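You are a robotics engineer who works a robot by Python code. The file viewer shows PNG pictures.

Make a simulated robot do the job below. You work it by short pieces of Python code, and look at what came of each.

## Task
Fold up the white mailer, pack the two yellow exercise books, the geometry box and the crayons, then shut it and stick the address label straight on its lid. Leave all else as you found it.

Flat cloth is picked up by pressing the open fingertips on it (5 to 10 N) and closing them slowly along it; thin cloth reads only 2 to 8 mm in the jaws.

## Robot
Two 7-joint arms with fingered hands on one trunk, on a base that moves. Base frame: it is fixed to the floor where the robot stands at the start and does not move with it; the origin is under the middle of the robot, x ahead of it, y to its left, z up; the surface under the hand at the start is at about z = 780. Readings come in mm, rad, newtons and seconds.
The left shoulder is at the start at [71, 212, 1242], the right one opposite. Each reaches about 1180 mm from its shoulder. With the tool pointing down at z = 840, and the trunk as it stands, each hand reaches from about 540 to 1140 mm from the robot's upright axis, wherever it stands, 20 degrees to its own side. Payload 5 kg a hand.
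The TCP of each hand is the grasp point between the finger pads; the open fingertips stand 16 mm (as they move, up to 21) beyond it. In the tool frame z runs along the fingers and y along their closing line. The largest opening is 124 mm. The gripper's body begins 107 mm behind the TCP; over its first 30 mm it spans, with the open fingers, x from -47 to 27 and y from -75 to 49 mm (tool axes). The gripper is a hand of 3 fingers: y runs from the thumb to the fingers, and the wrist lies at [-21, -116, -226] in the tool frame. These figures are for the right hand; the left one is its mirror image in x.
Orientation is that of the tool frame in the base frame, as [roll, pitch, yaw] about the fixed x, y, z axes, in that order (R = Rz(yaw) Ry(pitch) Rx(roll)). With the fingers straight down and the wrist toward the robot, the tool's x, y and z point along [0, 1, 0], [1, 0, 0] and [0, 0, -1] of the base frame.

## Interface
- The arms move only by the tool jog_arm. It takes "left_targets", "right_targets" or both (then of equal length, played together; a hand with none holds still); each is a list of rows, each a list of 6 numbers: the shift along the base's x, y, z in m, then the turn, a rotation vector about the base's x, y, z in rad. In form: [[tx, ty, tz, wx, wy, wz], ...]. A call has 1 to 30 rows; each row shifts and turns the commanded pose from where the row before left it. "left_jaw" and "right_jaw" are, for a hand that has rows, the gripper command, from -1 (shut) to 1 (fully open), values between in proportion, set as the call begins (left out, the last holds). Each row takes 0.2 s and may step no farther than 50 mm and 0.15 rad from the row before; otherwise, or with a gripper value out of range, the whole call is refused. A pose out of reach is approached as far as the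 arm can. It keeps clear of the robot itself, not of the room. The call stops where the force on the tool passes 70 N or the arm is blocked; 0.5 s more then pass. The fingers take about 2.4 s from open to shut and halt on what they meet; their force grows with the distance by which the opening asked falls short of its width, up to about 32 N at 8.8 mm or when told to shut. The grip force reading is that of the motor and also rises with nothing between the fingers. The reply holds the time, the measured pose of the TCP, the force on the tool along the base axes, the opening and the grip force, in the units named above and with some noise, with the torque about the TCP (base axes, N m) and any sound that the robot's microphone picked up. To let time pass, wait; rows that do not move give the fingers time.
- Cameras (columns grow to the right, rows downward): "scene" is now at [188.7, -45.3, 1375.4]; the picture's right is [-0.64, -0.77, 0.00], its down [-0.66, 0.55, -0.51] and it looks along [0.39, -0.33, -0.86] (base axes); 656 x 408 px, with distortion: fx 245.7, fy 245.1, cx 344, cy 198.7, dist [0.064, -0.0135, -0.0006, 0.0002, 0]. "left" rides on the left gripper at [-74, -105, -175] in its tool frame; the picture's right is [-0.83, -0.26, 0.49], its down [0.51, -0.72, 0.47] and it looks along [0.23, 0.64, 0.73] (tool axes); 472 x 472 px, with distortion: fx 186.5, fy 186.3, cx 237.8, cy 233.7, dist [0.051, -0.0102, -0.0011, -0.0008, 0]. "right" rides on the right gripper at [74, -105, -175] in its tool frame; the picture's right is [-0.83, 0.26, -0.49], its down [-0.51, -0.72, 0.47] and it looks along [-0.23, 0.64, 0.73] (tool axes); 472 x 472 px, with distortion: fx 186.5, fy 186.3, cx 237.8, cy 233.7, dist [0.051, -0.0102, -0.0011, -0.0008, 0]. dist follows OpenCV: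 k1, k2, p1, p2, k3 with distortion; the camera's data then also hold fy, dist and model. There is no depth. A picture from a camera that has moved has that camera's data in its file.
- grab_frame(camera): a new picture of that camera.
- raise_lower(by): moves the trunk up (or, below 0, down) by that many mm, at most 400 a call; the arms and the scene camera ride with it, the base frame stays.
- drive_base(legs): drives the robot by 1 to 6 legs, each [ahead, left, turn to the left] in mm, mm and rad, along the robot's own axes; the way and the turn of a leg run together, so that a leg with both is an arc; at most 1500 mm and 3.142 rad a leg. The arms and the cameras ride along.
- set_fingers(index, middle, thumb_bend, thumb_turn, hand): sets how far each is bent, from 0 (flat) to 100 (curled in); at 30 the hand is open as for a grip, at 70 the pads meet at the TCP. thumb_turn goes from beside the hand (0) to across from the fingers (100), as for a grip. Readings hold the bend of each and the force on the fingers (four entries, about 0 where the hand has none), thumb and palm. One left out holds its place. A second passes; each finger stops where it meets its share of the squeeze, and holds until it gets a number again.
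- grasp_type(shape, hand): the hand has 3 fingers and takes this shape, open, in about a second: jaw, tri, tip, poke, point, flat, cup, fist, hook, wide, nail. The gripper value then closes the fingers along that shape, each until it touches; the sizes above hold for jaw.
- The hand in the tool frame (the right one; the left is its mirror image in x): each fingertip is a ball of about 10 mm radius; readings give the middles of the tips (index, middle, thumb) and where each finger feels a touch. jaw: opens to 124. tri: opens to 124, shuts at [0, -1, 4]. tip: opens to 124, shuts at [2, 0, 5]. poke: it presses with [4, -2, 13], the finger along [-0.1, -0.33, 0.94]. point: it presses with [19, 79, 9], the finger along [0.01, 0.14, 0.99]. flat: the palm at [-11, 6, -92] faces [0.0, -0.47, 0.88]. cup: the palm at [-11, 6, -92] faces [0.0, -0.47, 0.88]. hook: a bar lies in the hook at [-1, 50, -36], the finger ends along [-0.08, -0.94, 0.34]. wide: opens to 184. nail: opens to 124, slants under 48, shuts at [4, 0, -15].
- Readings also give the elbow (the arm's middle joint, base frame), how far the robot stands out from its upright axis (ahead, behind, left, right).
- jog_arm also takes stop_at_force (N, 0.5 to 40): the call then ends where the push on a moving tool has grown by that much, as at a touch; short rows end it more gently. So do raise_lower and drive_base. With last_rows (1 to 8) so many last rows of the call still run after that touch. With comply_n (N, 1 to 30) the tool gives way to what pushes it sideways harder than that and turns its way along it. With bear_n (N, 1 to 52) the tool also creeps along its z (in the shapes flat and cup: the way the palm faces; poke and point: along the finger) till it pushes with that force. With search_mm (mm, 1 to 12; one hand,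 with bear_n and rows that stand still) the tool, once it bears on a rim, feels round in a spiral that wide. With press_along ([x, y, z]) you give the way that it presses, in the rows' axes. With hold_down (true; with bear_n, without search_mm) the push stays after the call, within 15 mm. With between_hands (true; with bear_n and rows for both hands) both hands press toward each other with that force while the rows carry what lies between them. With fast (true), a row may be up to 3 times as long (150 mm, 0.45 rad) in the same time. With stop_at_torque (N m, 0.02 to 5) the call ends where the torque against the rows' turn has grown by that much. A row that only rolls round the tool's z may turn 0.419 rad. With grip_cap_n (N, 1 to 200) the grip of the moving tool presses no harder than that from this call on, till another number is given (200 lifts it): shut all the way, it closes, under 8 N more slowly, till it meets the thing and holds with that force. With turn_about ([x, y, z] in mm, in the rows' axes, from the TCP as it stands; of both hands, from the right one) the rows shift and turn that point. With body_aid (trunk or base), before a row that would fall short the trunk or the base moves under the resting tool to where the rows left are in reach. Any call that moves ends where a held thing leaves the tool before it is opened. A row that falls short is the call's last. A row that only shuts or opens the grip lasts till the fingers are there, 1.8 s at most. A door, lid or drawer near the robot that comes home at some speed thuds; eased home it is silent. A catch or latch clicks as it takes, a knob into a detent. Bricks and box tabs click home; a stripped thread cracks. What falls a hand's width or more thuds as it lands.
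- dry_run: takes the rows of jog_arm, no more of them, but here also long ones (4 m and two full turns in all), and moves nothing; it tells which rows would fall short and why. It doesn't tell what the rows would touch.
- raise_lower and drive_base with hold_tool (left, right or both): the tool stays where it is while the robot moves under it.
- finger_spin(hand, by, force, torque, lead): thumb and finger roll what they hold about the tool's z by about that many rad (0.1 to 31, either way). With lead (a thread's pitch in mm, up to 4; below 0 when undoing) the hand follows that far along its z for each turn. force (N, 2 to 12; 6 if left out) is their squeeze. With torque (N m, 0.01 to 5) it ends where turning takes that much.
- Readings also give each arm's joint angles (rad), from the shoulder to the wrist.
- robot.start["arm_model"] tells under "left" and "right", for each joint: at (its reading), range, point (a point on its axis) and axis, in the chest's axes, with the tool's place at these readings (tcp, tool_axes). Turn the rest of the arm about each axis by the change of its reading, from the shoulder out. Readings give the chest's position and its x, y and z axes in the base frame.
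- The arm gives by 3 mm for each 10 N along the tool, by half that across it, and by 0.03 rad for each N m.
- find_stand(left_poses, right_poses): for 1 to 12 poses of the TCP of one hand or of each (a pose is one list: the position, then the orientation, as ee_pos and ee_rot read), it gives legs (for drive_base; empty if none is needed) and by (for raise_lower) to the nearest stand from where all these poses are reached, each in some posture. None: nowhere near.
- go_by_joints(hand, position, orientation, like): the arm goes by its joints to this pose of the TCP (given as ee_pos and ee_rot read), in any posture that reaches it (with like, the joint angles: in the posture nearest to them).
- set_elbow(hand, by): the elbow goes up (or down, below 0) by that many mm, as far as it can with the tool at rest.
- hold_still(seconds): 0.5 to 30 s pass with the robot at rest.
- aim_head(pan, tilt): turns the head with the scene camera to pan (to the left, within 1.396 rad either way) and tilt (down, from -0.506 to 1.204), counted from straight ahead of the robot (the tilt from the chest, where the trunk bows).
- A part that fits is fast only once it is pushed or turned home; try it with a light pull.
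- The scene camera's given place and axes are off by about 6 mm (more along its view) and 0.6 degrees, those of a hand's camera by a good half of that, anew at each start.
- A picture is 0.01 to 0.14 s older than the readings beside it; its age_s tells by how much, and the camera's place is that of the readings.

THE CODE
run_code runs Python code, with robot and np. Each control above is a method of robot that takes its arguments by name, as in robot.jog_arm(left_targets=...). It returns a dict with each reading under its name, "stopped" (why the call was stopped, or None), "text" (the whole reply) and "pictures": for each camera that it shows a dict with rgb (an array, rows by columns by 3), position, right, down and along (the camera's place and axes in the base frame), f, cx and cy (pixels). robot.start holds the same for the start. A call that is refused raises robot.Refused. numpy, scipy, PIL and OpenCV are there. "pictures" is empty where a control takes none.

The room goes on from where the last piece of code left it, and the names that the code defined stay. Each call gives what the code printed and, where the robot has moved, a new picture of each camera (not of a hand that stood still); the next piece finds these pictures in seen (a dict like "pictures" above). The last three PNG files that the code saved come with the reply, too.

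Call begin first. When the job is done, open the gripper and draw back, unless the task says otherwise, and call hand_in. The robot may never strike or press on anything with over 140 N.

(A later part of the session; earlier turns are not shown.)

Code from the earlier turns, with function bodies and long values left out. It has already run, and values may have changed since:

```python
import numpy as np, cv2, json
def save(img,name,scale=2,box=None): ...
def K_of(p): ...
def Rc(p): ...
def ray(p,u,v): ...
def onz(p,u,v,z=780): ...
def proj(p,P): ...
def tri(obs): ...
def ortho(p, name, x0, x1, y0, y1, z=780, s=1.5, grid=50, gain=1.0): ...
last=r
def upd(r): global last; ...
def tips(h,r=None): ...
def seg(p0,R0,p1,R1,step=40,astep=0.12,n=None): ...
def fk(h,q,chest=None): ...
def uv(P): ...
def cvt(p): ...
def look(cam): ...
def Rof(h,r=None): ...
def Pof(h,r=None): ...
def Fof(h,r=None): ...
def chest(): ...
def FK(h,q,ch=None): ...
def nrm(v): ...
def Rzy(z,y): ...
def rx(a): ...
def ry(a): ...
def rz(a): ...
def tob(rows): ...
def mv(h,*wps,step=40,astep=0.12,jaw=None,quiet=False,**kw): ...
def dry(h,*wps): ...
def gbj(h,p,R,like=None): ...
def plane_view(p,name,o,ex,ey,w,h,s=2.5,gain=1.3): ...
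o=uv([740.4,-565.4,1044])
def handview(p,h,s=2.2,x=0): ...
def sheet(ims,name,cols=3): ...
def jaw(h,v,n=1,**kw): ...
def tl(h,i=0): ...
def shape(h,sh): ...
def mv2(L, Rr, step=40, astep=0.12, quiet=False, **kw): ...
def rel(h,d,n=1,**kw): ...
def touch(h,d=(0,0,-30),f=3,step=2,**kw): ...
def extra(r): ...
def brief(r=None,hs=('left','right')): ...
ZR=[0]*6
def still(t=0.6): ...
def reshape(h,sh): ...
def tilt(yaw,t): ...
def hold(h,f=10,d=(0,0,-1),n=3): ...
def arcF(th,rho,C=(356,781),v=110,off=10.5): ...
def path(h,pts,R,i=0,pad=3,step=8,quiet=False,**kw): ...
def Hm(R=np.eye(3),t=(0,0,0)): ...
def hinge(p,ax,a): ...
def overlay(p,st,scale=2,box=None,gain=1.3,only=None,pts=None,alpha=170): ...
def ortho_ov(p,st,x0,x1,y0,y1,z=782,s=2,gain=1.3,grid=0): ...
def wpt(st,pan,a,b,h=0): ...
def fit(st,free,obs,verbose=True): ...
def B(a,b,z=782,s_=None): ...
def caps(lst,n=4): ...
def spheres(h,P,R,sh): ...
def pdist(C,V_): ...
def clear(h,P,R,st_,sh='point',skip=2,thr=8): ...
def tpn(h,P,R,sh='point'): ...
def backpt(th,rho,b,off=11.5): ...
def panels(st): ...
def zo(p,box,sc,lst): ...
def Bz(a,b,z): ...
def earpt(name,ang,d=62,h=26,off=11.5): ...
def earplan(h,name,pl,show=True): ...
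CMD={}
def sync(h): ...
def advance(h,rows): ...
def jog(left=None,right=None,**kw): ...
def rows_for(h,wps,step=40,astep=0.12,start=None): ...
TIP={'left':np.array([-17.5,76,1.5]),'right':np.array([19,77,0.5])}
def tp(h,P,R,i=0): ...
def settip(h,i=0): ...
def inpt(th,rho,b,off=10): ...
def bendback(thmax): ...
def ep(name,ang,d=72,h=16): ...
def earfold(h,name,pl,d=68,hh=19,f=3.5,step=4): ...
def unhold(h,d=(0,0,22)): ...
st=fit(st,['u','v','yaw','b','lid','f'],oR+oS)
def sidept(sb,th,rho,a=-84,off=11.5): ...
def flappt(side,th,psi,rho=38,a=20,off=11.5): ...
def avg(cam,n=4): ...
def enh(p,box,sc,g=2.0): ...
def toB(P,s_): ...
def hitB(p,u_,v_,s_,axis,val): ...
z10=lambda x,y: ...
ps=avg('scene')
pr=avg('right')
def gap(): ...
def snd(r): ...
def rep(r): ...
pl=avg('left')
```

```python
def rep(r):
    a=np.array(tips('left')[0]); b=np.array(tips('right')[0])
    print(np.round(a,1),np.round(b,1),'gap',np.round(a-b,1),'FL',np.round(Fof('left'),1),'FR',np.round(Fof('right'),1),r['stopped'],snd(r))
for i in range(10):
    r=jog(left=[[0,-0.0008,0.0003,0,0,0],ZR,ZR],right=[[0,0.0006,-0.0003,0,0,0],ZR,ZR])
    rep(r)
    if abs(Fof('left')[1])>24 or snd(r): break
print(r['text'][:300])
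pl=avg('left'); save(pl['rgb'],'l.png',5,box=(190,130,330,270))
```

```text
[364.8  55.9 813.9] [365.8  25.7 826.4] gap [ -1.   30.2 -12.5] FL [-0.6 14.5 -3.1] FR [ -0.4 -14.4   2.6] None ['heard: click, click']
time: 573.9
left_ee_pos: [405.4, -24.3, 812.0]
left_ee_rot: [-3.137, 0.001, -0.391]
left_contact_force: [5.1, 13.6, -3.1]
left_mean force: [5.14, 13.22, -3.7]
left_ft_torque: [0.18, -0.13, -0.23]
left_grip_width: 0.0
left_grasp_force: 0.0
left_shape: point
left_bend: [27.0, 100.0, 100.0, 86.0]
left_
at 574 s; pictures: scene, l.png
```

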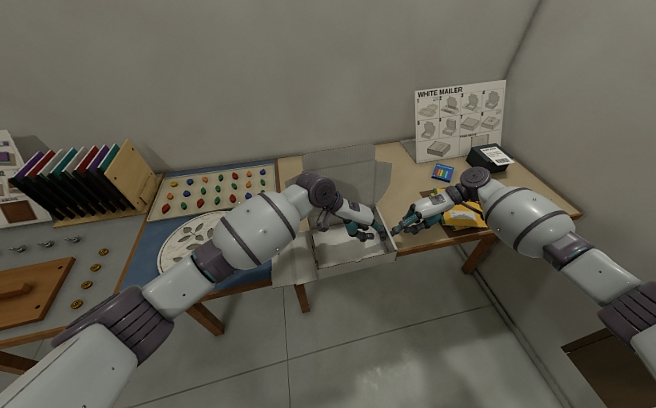

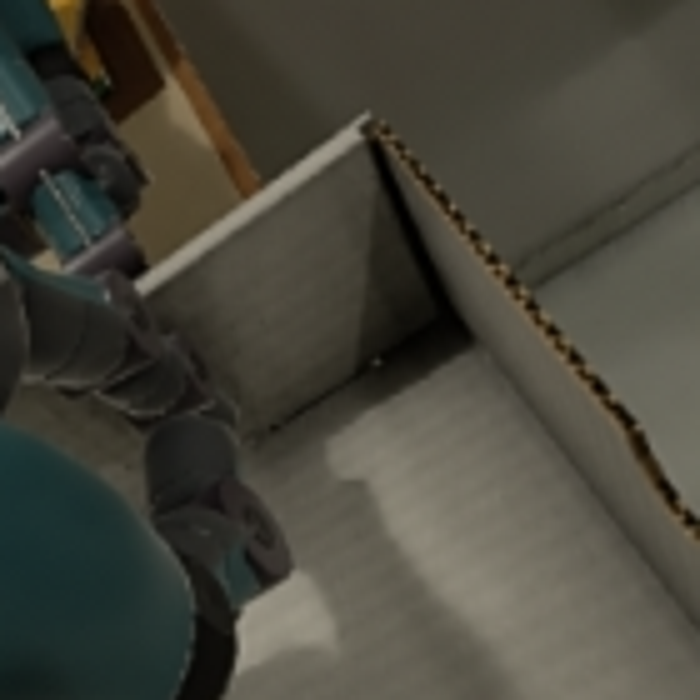

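```python
r=jog(left=[[0,0.002,-0.0005,0,0,0]]*4+[[0,0.006,0,0,0,0]]*3+[ZR],right=[[0,-0.002,0.0005,0,0,0]]*4+[[0,-0.006,0,0,0,0]]*3+[ZR]); rep(r)
r=jog(left=[[0,0.003,0.02,0,0,0]]*5+[ZR],right=[[0,-0.005,0.02,0,0,0]]*5+[ZR],stop_at_force=6); rep(r)
brief()
ps=avg('scene'); save(ps['rgb'],'s.png',5,box=(250,130,430,310))
pl=avg('left'); save(pl['rgb'],'l.png',2)
pr=avg('right'); save(pr['rgb'],'r.png',2)
```

```text
[361.2  78.4 814.9] [365.8   2.5 824.3] gap [-4.6 75.9 -9.4] FL [0.3 0.1 0.3] FR [ 0.5 -0.3  0.2] None ['heard: click, click']
[363.1  94.3 915.1] [363.8 -22.5 923.9] gap [ -0.7 116.7  -8.8] FL [ 0.1  0.2 -0.3] FR [ 0.   0.8 -1.1] None []
L P [381.5 171.7 914.3] z [-0.   -0.01 -1.  ] y [ 0.01 -1.    0.01] F [ 0.1  0.2 -0.3] w 119.2 ff [0.1, 0.0, 0.0, 0.0] elb [ 165.  654. 1044.] q [ 1.2  0.4 -1.   1.7  1.3 -1.3 -0.5] 
    tips [[363.1, 94.3, 915.1], [395.8, 181.6, 983.1], [359.3, 135.0, 946.1]] 
R P [383.5 -93.3 894.1] z [ 0.    0.38 -0.92] y [0.   0.92 0.38] F [ 0.   0.8 -1.1] w 118.9 ff [0.0, 0.0, 0.0, 0.1] elb [ -40. -300. 1070.] q [ 0.8  0.9 -0.4  1.4  2.  -1.5 -1.5] 
    tips [[363.8, -22.5, 923.9], [397.8, -128.0, 954.4], [360.0, -71.8, 938.9]]
at 581 s; pictures: scene, right, left, s.png, l.png, r.png
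```

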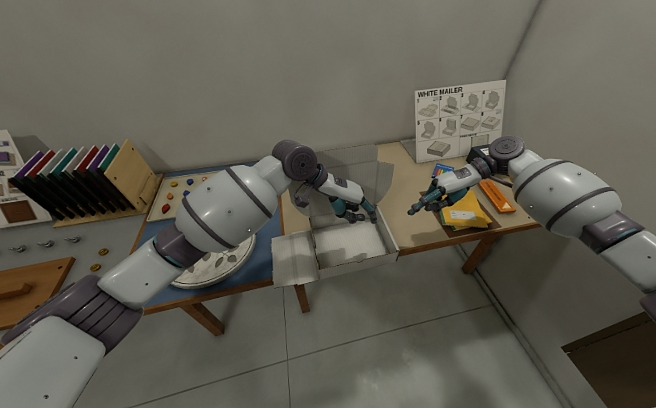

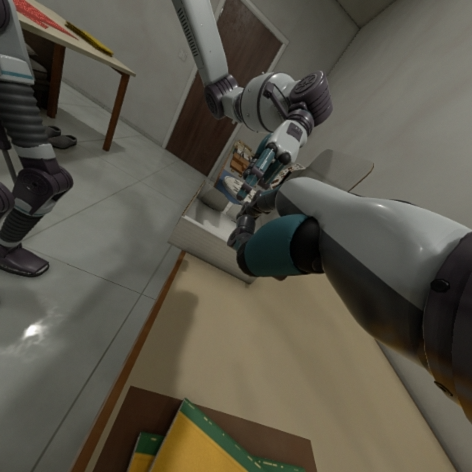

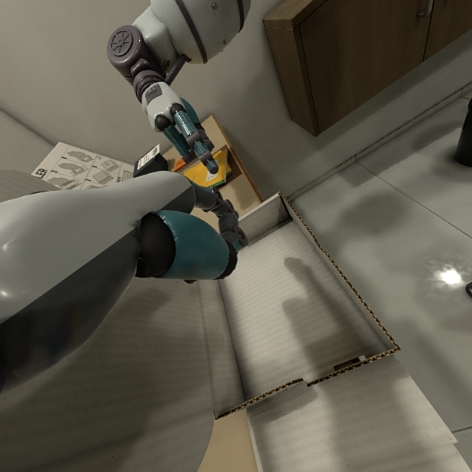

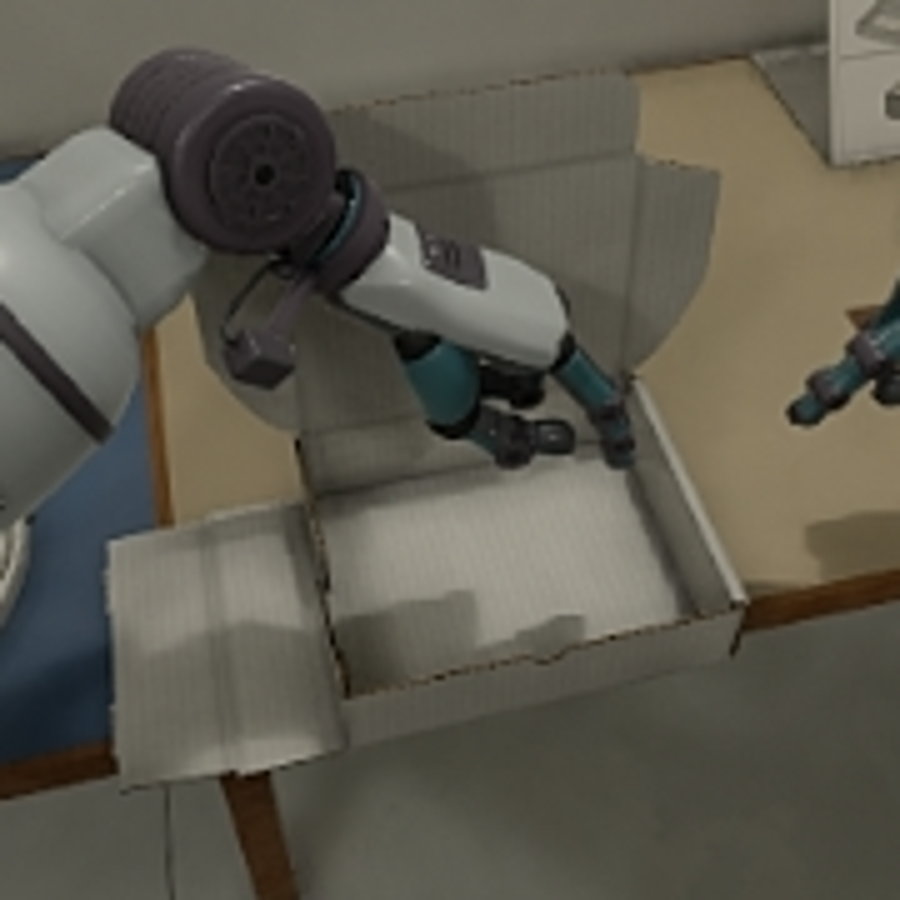

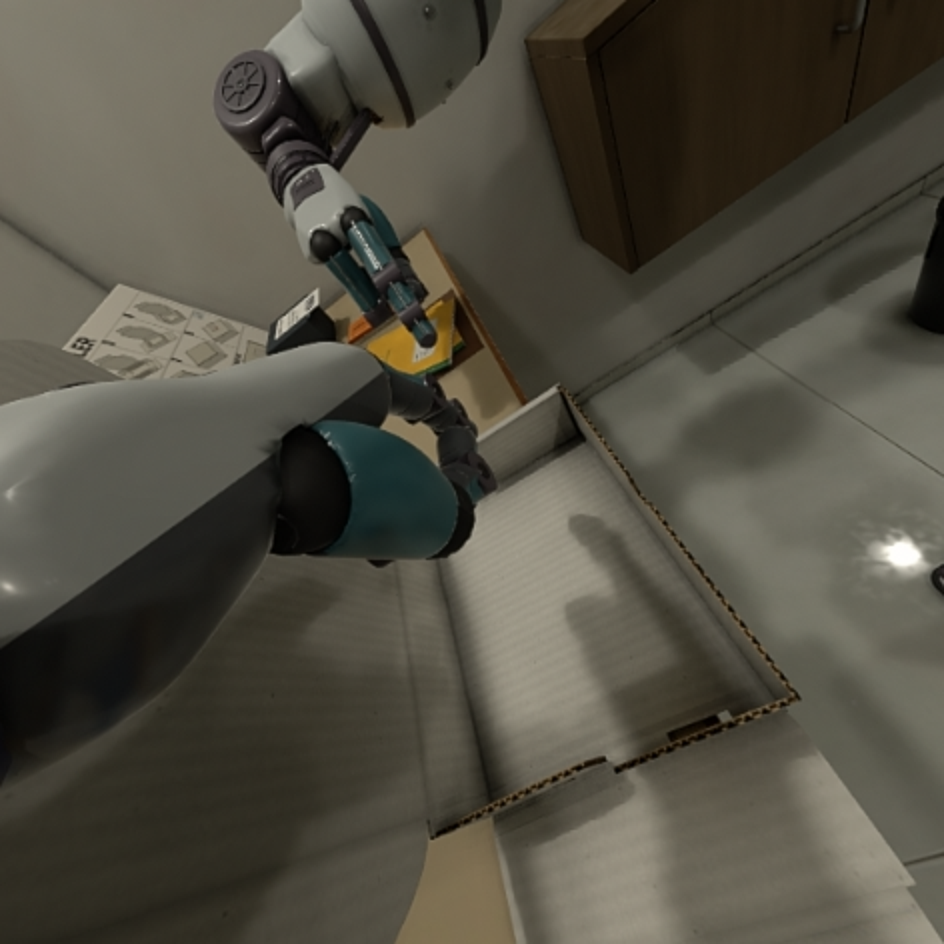

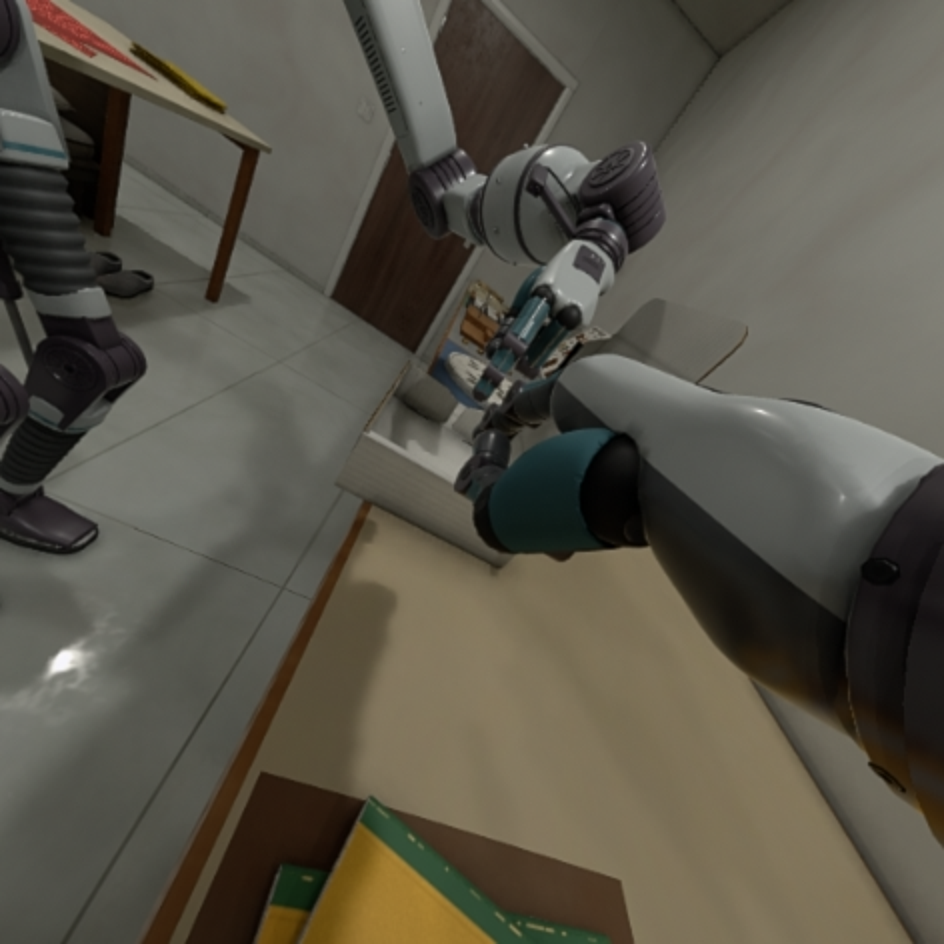

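```python
st.update(u=383,v=155,yaw=1.5,f=89,b=88,sr=90,rr=180)
print(list(panels(st).keys()))
o=overlay(ps,st,5,(250,130,430,310)); save(o,'s.png',1) if not hasattr(o,'save') else o.save('s.png')
o=overlay(pl,st,3,(160,160,472,472)); save(o,'l.png',1) if not hasattr(o,'save') else o.save('l.png')
o=overlay(pr,st,4,(130,130,400,330)); save(o,'r.png',1) if not hasattr(o,'save') else o.save('r.png')
```

```text
Traceback (most recent call last):
  File "code107", line 3, in <module>
    print(list(panels(st).keys()))
               ^^^^^^^^^^^^^^^
AttributeError: 'tuple' object has no attribute 'keys'
at 581 s; pictures: none, as the robot has not moved
```

```python
pp=panels(st); print([type(x) for x in pp]); print(list(pp[0].keys()))
def ov(p,sc,box,name,**k):
    o=overlay(p,st,sc,box,**k)
    if hasattr(o,'save'): o.save(name)
    else: save(o,name,1)
ov(ps,5,(250,130,430,310),'s.png'); ov(pl,3,(160,160,472,472),'l.png'); ov(pr,4,(130,130,400,330),'r.png')
```

```text
[<class 'dict'>, <class 'dict'>]
['base', 'slotfl', 'slotbl', 'slotfr', 'slotbr', 'f', 'efl', 'efr', 'b', 'ebl', 'ebr', 'sl', 'rl', 'sr', 'rr', 'lid', 'wl', 'wr', 't']
at 581 s; pictures: s.png, l.png, r.png
```

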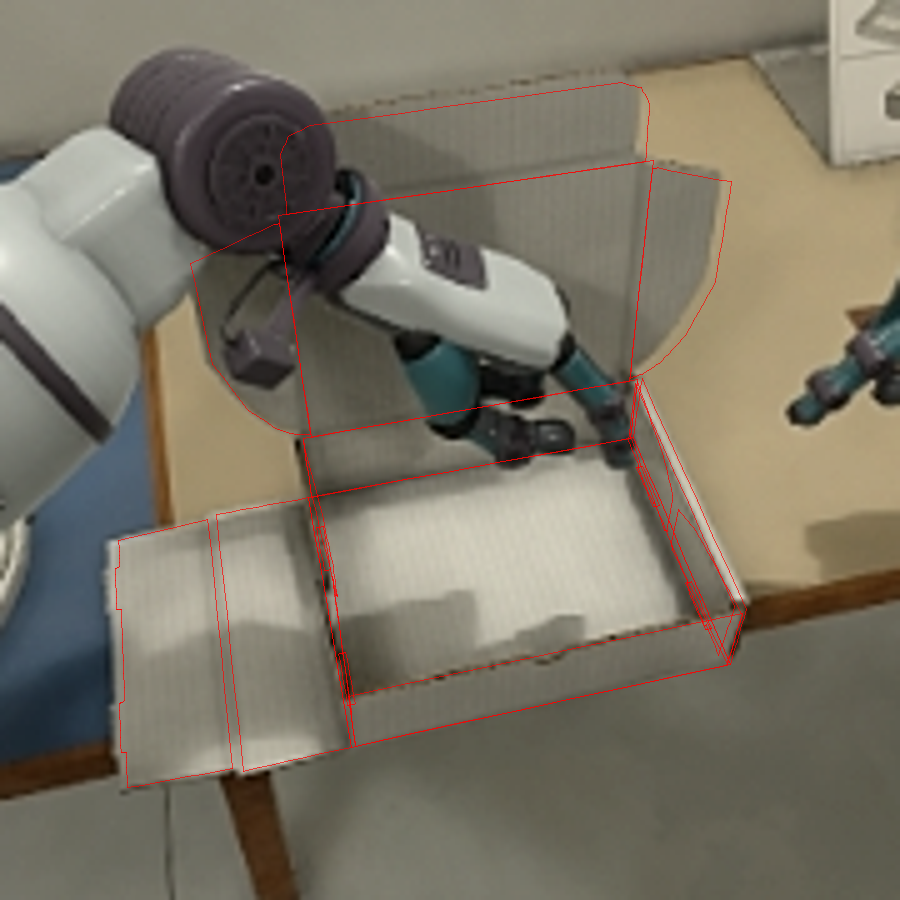

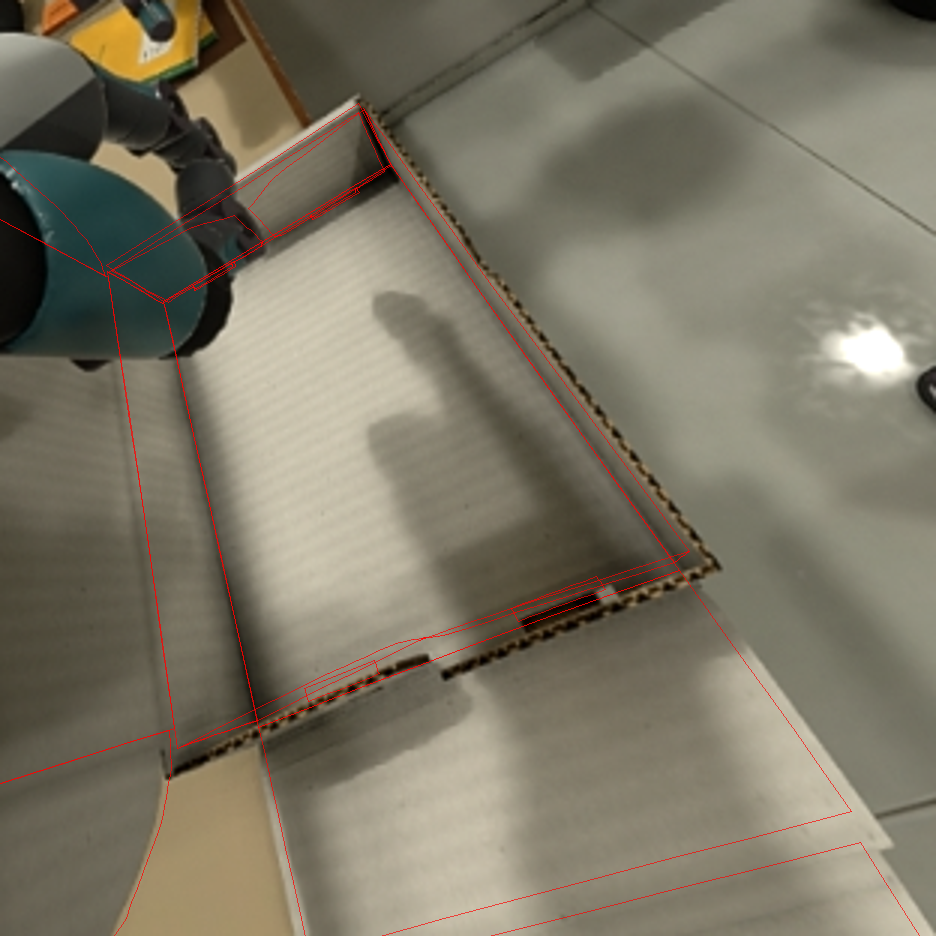

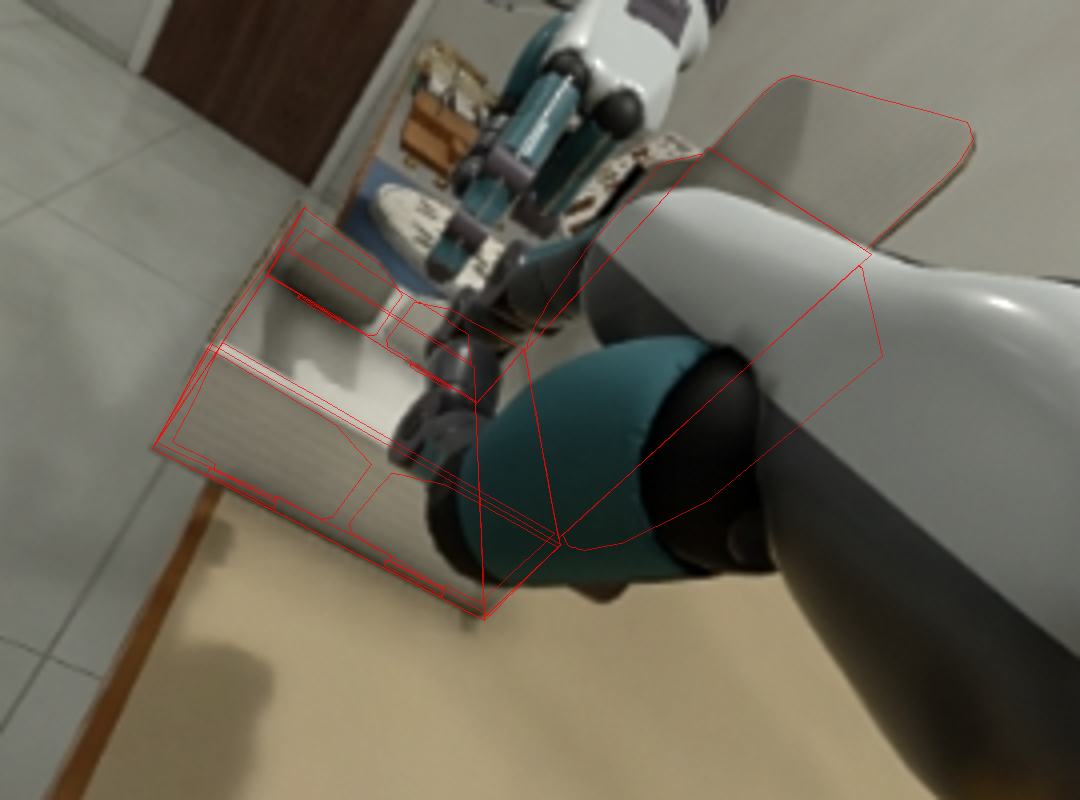

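```python
st.update(u=382,v=158,yaw=1.6)
print(TIP)
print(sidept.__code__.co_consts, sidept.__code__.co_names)
for th in (0,20,45,70,91): print(th,np.round(sidept(1,th,50,a=-80),1), np.round(sidept(-1,th,50,a=-80),1))
print([np.round(flappt(s,55,0),1) for s in ('l','r')] if False else '')
try:
    print(np.round(flappt('l',55,0),1))
except Exception as e: print('E',e)
try:
    print(np.round(flappt(1,55,0),1))
except Exception as e: print('E',e)
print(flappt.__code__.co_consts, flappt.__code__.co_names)
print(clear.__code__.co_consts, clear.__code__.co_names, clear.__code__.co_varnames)
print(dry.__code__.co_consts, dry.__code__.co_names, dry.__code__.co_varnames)
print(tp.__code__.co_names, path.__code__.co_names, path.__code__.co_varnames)
```

```text
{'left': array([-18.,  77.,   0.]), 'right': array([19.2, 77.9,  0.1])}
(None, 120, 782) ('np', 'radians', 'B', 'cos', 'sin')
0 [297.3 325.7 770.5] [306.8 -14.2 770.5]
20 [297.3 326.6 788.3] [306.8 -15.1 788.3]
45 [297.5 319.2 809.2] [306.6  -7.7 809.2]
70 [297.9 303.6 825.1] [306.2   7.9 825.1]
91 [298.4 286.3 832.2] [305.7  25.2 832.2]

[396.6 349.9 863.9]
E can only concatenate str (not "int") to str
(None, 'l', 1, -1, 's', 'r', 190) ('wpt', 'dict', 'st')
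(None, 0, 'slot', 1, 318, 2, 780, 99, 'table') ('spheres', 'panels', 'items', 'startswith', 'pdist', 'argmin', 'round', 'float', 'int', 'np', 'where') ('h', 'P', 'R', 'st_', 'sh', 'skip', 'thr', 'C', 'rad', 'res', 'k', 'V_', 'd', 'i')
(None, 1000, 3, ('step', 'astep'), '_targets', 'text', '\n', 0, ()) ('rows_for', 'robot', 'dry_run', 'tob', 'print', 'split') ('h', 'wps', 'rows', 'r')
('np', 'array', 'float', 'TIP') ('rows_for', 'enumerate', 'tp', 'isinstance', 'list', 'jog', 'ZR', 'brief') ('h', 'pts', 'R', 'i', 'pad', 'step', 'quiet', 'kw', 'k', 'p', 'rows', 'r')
at 581 s; pictures: none, as the robot has not moved
```

```python
from scipy.spatial.transform import Rotation as Ro, Slerp
def chk(h,wps,n=6,sh='point',thr=8,skip=2):
    P0,R0=CMD[h]
    for (P1,R1) in wps:
        sl=Slerp([0,1],Ro.from_matrix(np.array([R0,R1])))
        for t in np.linspace(0,1,n+1)[1:]:
            c=clear(h,P0+(np.array(P1)-P0)*t,sl(t).as_matrix(),st,sh=sh,thr=thr,skip=skip)
            if c: print(h,np.round(P0+(np.array(P1)-P0)*t),c)
        P0,R0=np.array(P1),R1
def W(h,P,R): 
    x=tp(h,P,R)
    return x if isinstance(x,tuple) else (x,R)
RL=tilt(-20,52)
wl=[W('left',(340,200,960),tilt(-70,0)),W('left',(270,320,930),tilt(-30,25)),W('left',(245,330,850),RL),W('left',(255,330,762),RL)]
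chk('left',wl); dry('left',*wl)
dry('left',*(wl+[W('left',sidept(1,th,50,a=-80),RL) for th in (-8,0,20,45,70,91)]))
RR=tilt(91.5,0)
wr=[W('right',(375,30,930),RR),W('right',B(-5,10,900),RR),W('right',B(-5,10,800),RR)]
chk('right',wr); dry('right',*wr)
```

```text
every row is in reach
every row is in reach
every row is in reach
at 581 s; pictures: scene
```

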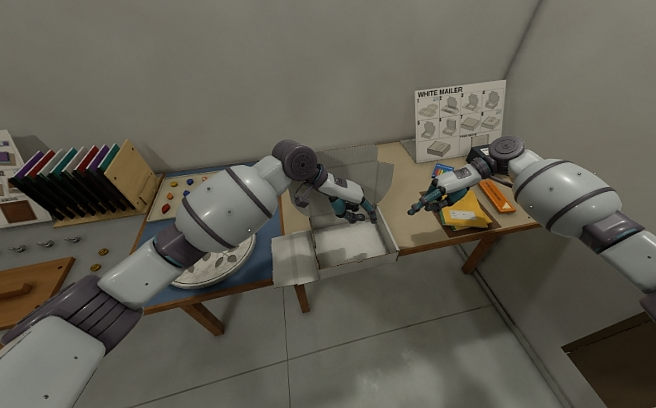

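```python
r=mv('left',*wl[:3],step=35)
r=mv('right',*wr[:2],step=30)
r=mv('right',wr[2],step=10,stop_at_force=4)
r=mv('left',wl[3],step=15,stop_at_force=4)
print(r['stopped'])
```

```text
L P [205.  355.4 792.8] z [ 0.74 -0.27 -0.62] y [ 0.58 -0.2   0.79] F [ 0.7 -0.9  0.2] w 119.2 ff [0.0, 0.0, 0.0, 0.0] elb [-447.  571.  914.] q [-0.3  0.2 -0.2  2.1 -0.8  0.1  0.9] 
    tips [[243.4, 321.7, 853.9], [153.4, 389.2, 827.9], [195.5, 335.0, 841.3]] 
R P [396.6  96.8 898.9] z [ 0.   -0.02 -1.  ] y [-0.02  1.   -0.02] F [-0.3  0.5  0.3] w 118.9 ff [0.0, 0.0, 0.0, 0.0] elb [  49. -243. 1058.] q [ 1.   0.8 -0.7  1.7  1.5 -1.4 -1. ] 
    tips [[375.2, 173.1, 897.8], [410.9, 89.4, 968.1], [372.2, 133.8, 931.2]] 
R P [397.3  95.6 798.1] z [ 0.   -0.01 -1.  ] y [-0.02  1.   -0.01] F [-0.6 -0.7 -0.1] w 118.9 ff [0.1, 0.0, 0.0, 0.0] elb [  30. -226. 1028.] q [ 0.9  0.7 -0.8  1.6  1.5 -1.3 -1.1] 
    tips [[375.8, 172.0, 797.4], [411.6, 87.9, 867.3], [372.9, 132.5, 830.7]] 
L P [215.2 356.2 703.7] z [ 0.74 -0.27 -0.61] y [ 0.58 -0.2   0.79] F [ 0.3  0.3 -0.8] w 119.2 ff [0.0, 0.0, 0.0, 0.0] elb [-424.  503.  900.] q [-0.3  0.  -0.1  1.9 -0.8  0.3  0.8] 
    tips [[253.5, 322.6, 764.9], [163.5, 390.0, 738.7], [205.6, 335.9, 752.2]] 
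None
at 596 s; pictures: scene, right, left
```

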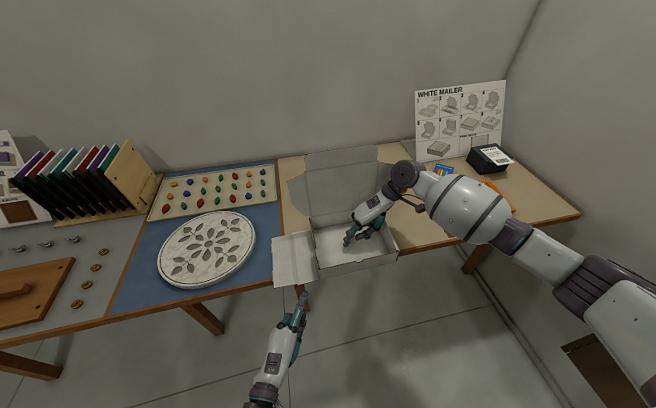

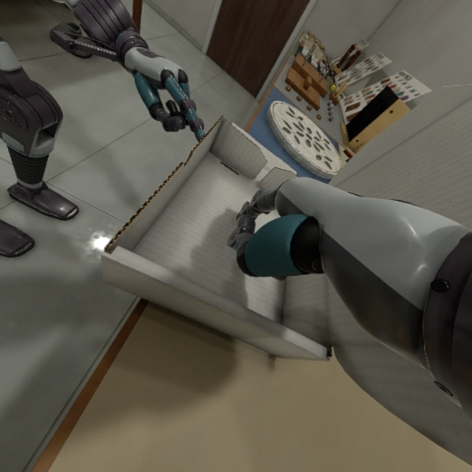

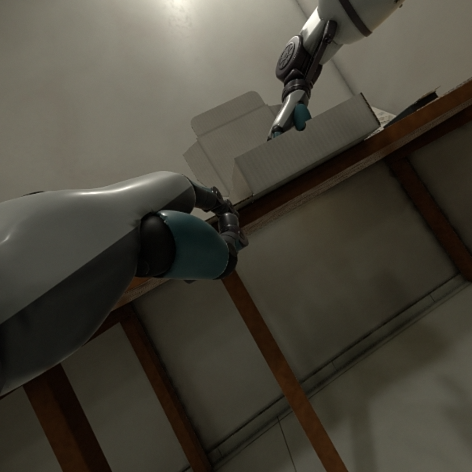

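```python
still(0.5); sync('left'); sync('right'); settip('left'); settip('right'); print(TIP)
r=touch('right',(0,0,-12),f=3); print(r['stopped'])
r=hold('right',18); brief()
r=path('left',[(270,327,762),sidept(1,-8,50,a=-82)],RL,step=5,stop_at_force=3); print(r['stopped'])
```

```text
{'left': array([-19.5,  77.2,  -0.2]), 'right': array([19.8, 76.8, -0.3])}
STOPPED: stopped in row 6 (right hand): the force on the tool changed by as much as was asked; the commanded pose now l
R P [396.9  95.8 791.3] z [ 0.01 -0.01 -1.  ] y [-0.02  1.   -0.01] F [-0.5 -0.   1.5] w 118.9 ff [1.4, 0.1, 0.0, 0.0] elb [  28. -226. 1024.] q [ 0.9  0.7 -0.8  1.6  1.5 -1.3 -1.1] 
    tips [[376.7, 173.6, 790.2], [411.1, 87.9, 860.5], [372.5, 132.6, 823.9]] touch [[376.0, 174.0, 782.4], None, None]
stopped in row 6 (right hand): the force on the tool changed by as much as was asked; the commanded pose now lies on the row's line, as far along as the tool got
R P [396.4  95.  787.9] z [-0.    0.02 -1.  ] y [-0.02  1.    0.02] F [ 0.8 -3.1 10. ] w 0.2 ff [14.6, 0.0, 0.1, 0.0] elb [  26. -223. 1019.] q [ 0.9  0.7 -0.7  1.6  1.5 -1.3 -1.1] 
    tips [[376.2, 172.7, 790.5], [411.0, 85.1, 856.7], [372.2, 130.9, 821.7]] touch [[372.5, 178.4, 782.0], None, None]
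  * right_still pressing with : 18
L P [214.  355.5 703.4] z [ 0.74 -0.27 -0.61] y [ 0.58 -0.2   0.79] F [ 0.1 -0.3 -0.2] w 119.2 ff [0.1, 0.0, 0.1, 0.0] elb [-424.  503.  900.] q [-0.3  0.  -0.1  1.9 -0.8  0.3  0.8] 
    tips [[252.3, 321.9, 764.6], [162.3, 389.2, 738.4], [204.4, 335.2, 751.9]] 
R P [396.4  95.  787.9] z [-0.    0.02 -1.  ] y [-0.02  1.    0.02] F [ 0.8 -3.1 10. ] w 0.2 ff [14.6, 0.0, 0.1, 0.0] elb [  26. -223. 1019.] q [ 0.9  0.7 -0.7  1.6  1.5 -1.3 -1.1] 
    tips [[376.2, 172.7, 790.5], [411.0, 85.1, 856.7], [372.2, 130.9, 821.7]] touch [[372.5, 178.4, 782.0], None, None]
  * right_still pressing with : 18
L P [256.  357.2 704.3] z [ 0.74 -0.27 -0.61] y [ 0.58 -0.21  0.79] F [-0.8  0.1 -1.5] w 0.2 ff [1.6, 0.0, 0.1, 0.0] elb [-390.  520.  880.] q [-0.2  0.  -0.1  1.8 -0.8  0.3  0.8] 
    tips [[295.2, 323.0, 766.5], [204.4, 391.1, 739.3], [245.9, 336.5, 752.6]] touch [[278.6, 329.5, 785.8], None, None]
  * right_still pressing with : 18
None
at 603 s; pictures: scene, right, left
```

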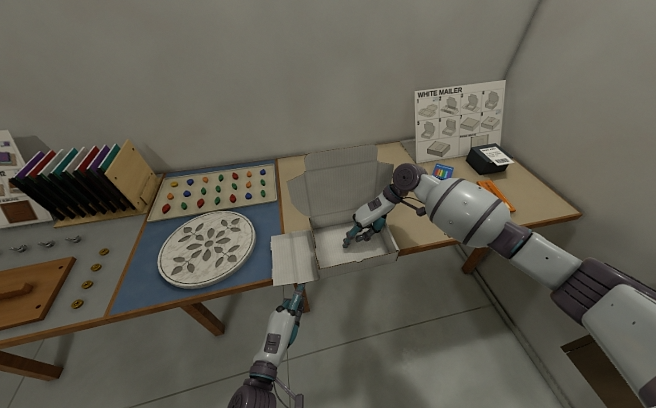

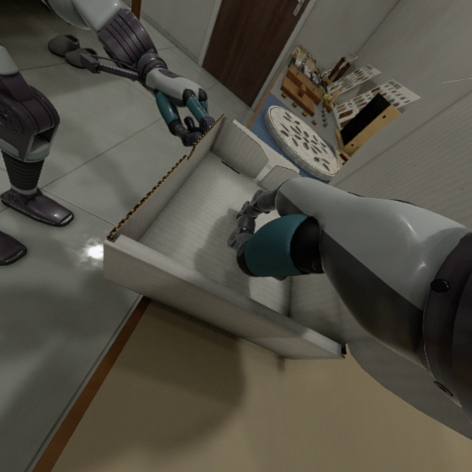

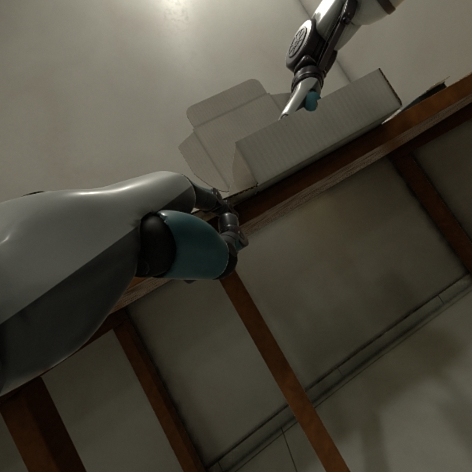

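```python
for ths in ((5,20,35),(48,60,70),(78,85,90)):
    r=path('left',[sidept(1,t,50,a=-81) for t in ths],RL,step=5,stop_at_force=6,quiet=True); 
    print(np.round(tips('left')[0]),np.round(Fof('left'),1),np.round(Fof('right'),1),r['stopped'],r.get('left_touch'))
    if r['stopped']: break
brief()
ps=avg('scene'); save(ps['rgb'],'s.png',5,box=(250,130,430,310))
pr=avg('right'); save(pr['rgb'],'r.png',3,box=(80,40,380,340))
```

```text
[297. 324. 803.] [ 1.   1.7 -1.4] [-1.5 -3.3 18.5] None [[-25.2, 82.8, -23.4], None, None]
[296. 305. 828.] [-0.1  2.7 -1.9] [-1.2 -3.8 18.6] None [[-25.2, 85.9, 0.0], None, None]
[297. 289. 833.] [ 0.3  2.2 -1.2] [-1.3 -3.3 17.6] None [[-25.4, 84.8, 7.3], None, None]
L P [257.4 322.9 771. ] z [ 0.74 -0.27 -0.62] y [ 0.58 -0.21  0.79] F [ 0.2  2.4 -1.4] w 0.0 ff [2.3, 0.0, 0.1, 0.1] elb [-387.  553.  884.] q [-0.2  0.1 -0.3  2.  -0.8  0.1  0.8] 
    tips [[297.2, 289.0, 832.6], [205.8, 356.7, 806.2], [247.7, 302.3, 819.4]] touch [[303.5, 279.6, 833.3], None, None]
R P [397.7  97.  786. ] z [-0.    0.03 -1.  ] y [-0.02  1.    0.03] F [-0.8 -3.6 17.4] w 118.8 ff [17.3, 0.1, 0.0, 0.0] elb [  29. -224. 1019.] q [ 0.9  0.7 -0.7  1.6  1.5 -1.3 -1.2] 
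    tips [[377.7, 174.5, 789.4], [412.6, 86.4, 854.6], [373.5, 132.4, 820.3]] touch [[373.2, 180.8, 781.4], None, None]
  * right_still pressing with : 18
at 610 s; pictures: scene, left, s.png, r.png
```

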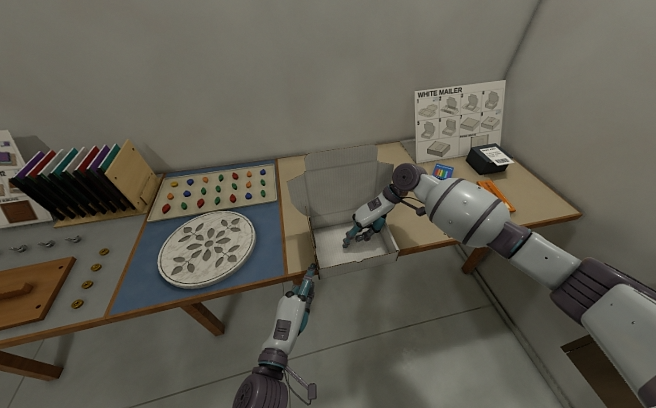

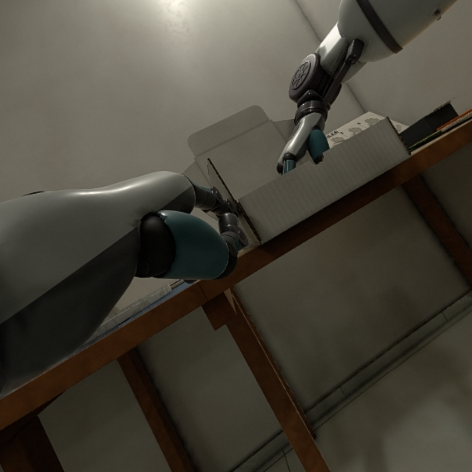

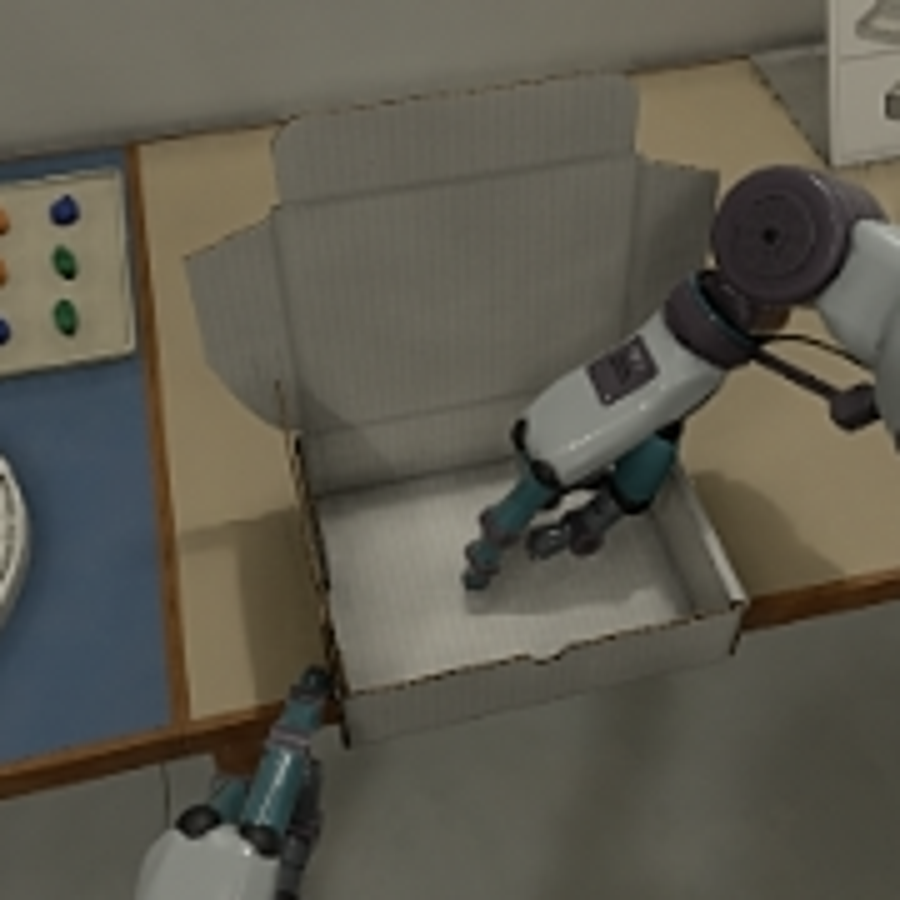

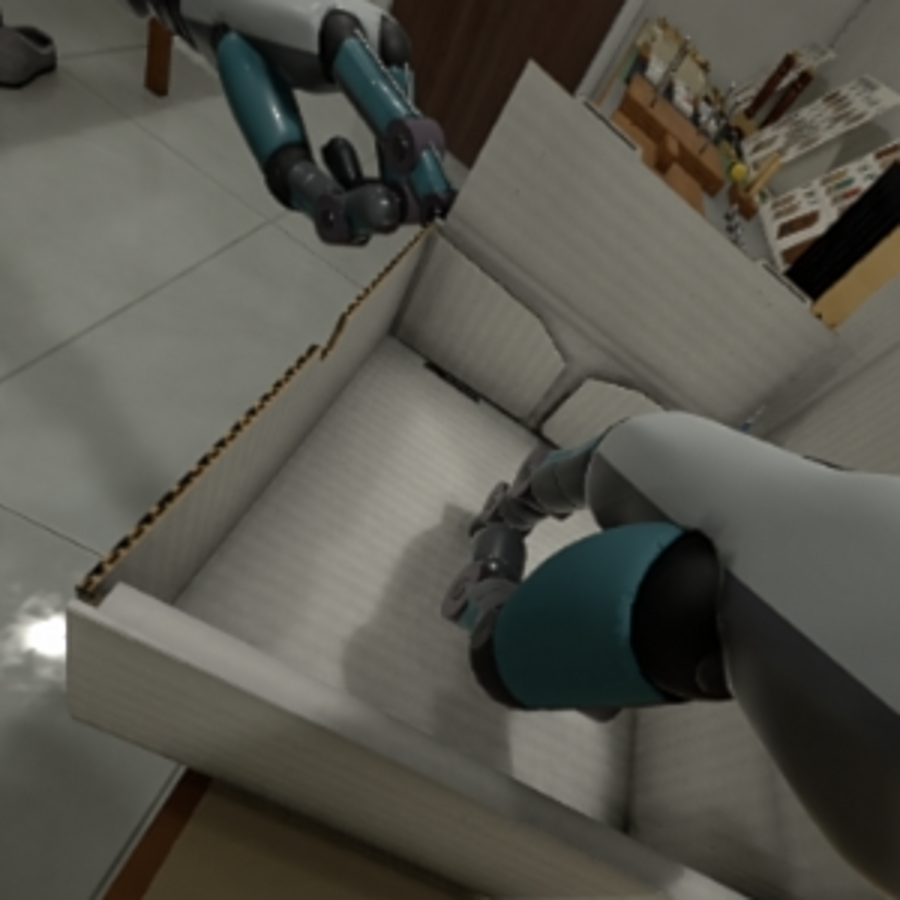

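```python
r=path('left',[sidept(1,t,50,a=-81) for t in (75,60,45)]+[sidept(1,45,50,a=-81)+np.array([-10,12,-3]),np.array([250,345,815])],RL,step=8,quiet=True)
brief()
st.update(sl=55,rl=0)
R38=tilt(-88,38)
f0=flappt('l',55,0)
app=f0+np.array([0,35,-12])
wl=[W('left',(240,400,870),tilt(-45,42)),W('left',(290,420,875),R38),W('left',(395,410,860),R38),W('left',app,R38)]
chk('left',wl); dry('left',*wl)
seq=[(55,0,38),(70,0,38),(85,0,35),(90,15,30),(90,35,25),(90,55,20),(90,75,15),(90,95,15),(90,110,15)]
for th,psi,t in seq:
    P,R=W('left',flappt('l',th,psi),tilt(-88,t))
    print(th,psi,np.round(toB(flappt('l',th,psi),st)),clear('left',P,R,dict(st,sl=th,rl=psi),sh='point'))
dry('left',*(wl+[W('left',flappt('l',th,psi),tilt(-88,t)) for th,psi,t in seq]))
ps=avg('scene'); ov(ps,5,(250,130,430,310),'s.png')
```

```text
L P [213.6 379.7 753. ] z [ 0.74 -0.27 -0.61] y [ 0.58 -0.21  0.79] F [0.2 0.1 0.1] w 0.0 ff [0.1, 0.0, 0.0, 0.1] elb [-437.  559.  907.] q [-0.3  0.1 -0.1  2.  -0.8  0.2  0.8] 
    tips [[252.0, 346.5, 814.1], [162.1, 413.5, 788.1], [203.7, 358.9, 801.3]] 
R P [397.6  97.2 786.2] z [-0.    0.03 -1.  ] y [-0.02  1.    0.03] F [-0.9 -2.7 17.7] w 118.8 ff [17.7, 0.0, 0.0, 0.0] elb [  29. -224. 1019.] q [ 0.9  0.7 -0.7  1.6  1.5 -1.3 -1.2] 
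    tips [[376.7, 174.2, 789.3], [412.6, 86.4, 854.8], [373.4, 132.5, 820.6]] touch [[373.7, 178.9, 782.5], None, None]
  * right_still pressing with : 18
every row is in reach
55 0 [ 20. 191.  82.] {'rl': (6, 2)}
70 0 [ 20. 168.  98.] {'rl': (8, 2)}
85 0 [ 20. 141. 107.] {}
90 15 [ 20. 120. 110.] {}
90 35 [ 20. 106. 107.] {}
90 55 [ 20.  93. 101.] {}
90 75 [20. 83. 90.] {}
90 95 [20. 77. 76.] {'rl': (5, 2)}
90 110 [20. 75. 65.] {'rl': (3, 2)}
every row is in reach
at 614 s; pictures: scene, left, s.png
```

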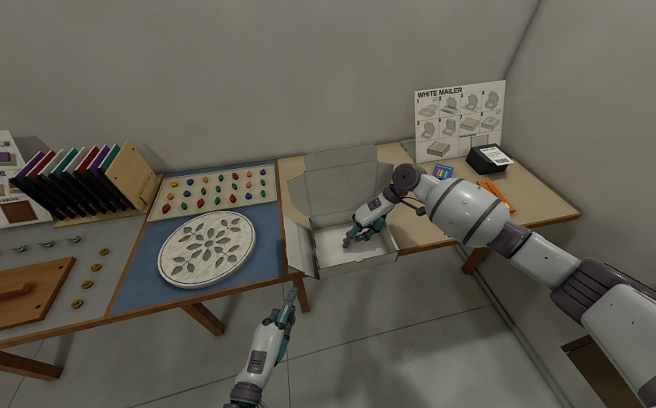

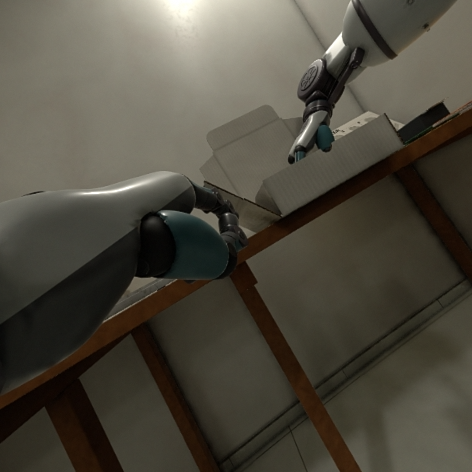

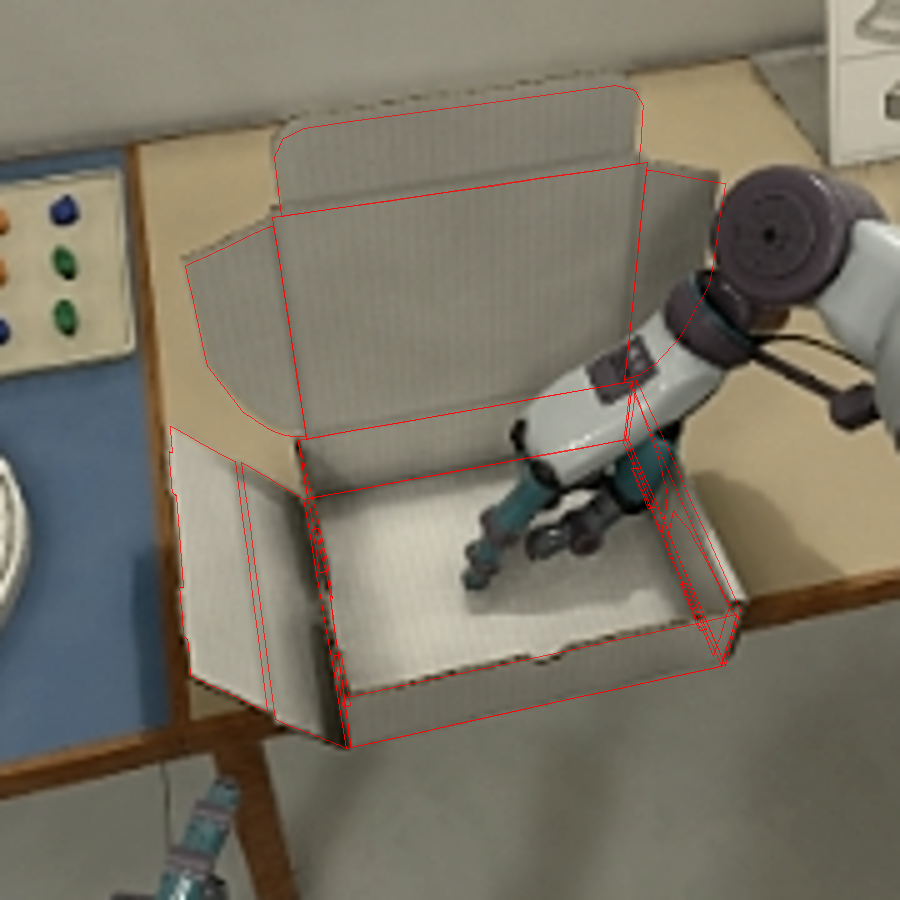

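```python
r=mv('left',wl[0],step=25,stop_at_force=8,quiet=True); print(r['stopped'])
if not r['stopped']:
    r=mv('left',*wl[1:],step=20,stop_at_force=6); print(r['stopped'])
if not r['stopped']:
  for grp in (seq[0:3],seq[3:6]):
    r=path('left',[flappt('l',th,psi) for th,psi,t in grp],[tilt(-88,t) for th,psi,t in grp],step=6,stop_at_force=9,quiet=True)
    print(np.round(toB(np.array(tips('left')[0]),st)),np.round(Fof('left'),1),np.round(Fof('right'),1),r['stopped'],r.get('left_touch'))
    if r['stopped']: break
pr=avg('right'); save(pr['rgb'],'r.png',3,box=(80,40,380,340))
```

```text
None
L P [414.7 446.1 803.2] z [ 0.02 -0.62 -0.79] y [ 0.03 -0.79  0.62] F [ 0.3  0.7 -0.1] w 0.0 ff [0.0, 0.0, 0.0, 0.0] elb [  9. 792. 992.] q [ 0.8  0.7 -0.7  1.3 -1.   1.2  1.5] 
    tips [[398.6, 384.7, 850.9], [427.1, 496.2, 851.8], [392.1, 435.8, 850.6]] 
  * right_still pressing with : 18
None
[ 21. 142. 106.] [-0.3 -0.8  0.3] [-0.3 -1.2 18.4] None [[-13.7, 86.3, 7.0], None, None]
[ 21.  93. 102.] [-0.3  2.3  1.7] [-0.4 -1.7 17.8] None [[-14.3, 88.0, 6.8], None, None]
at 635 s; pictures: scene, left, r.png
```

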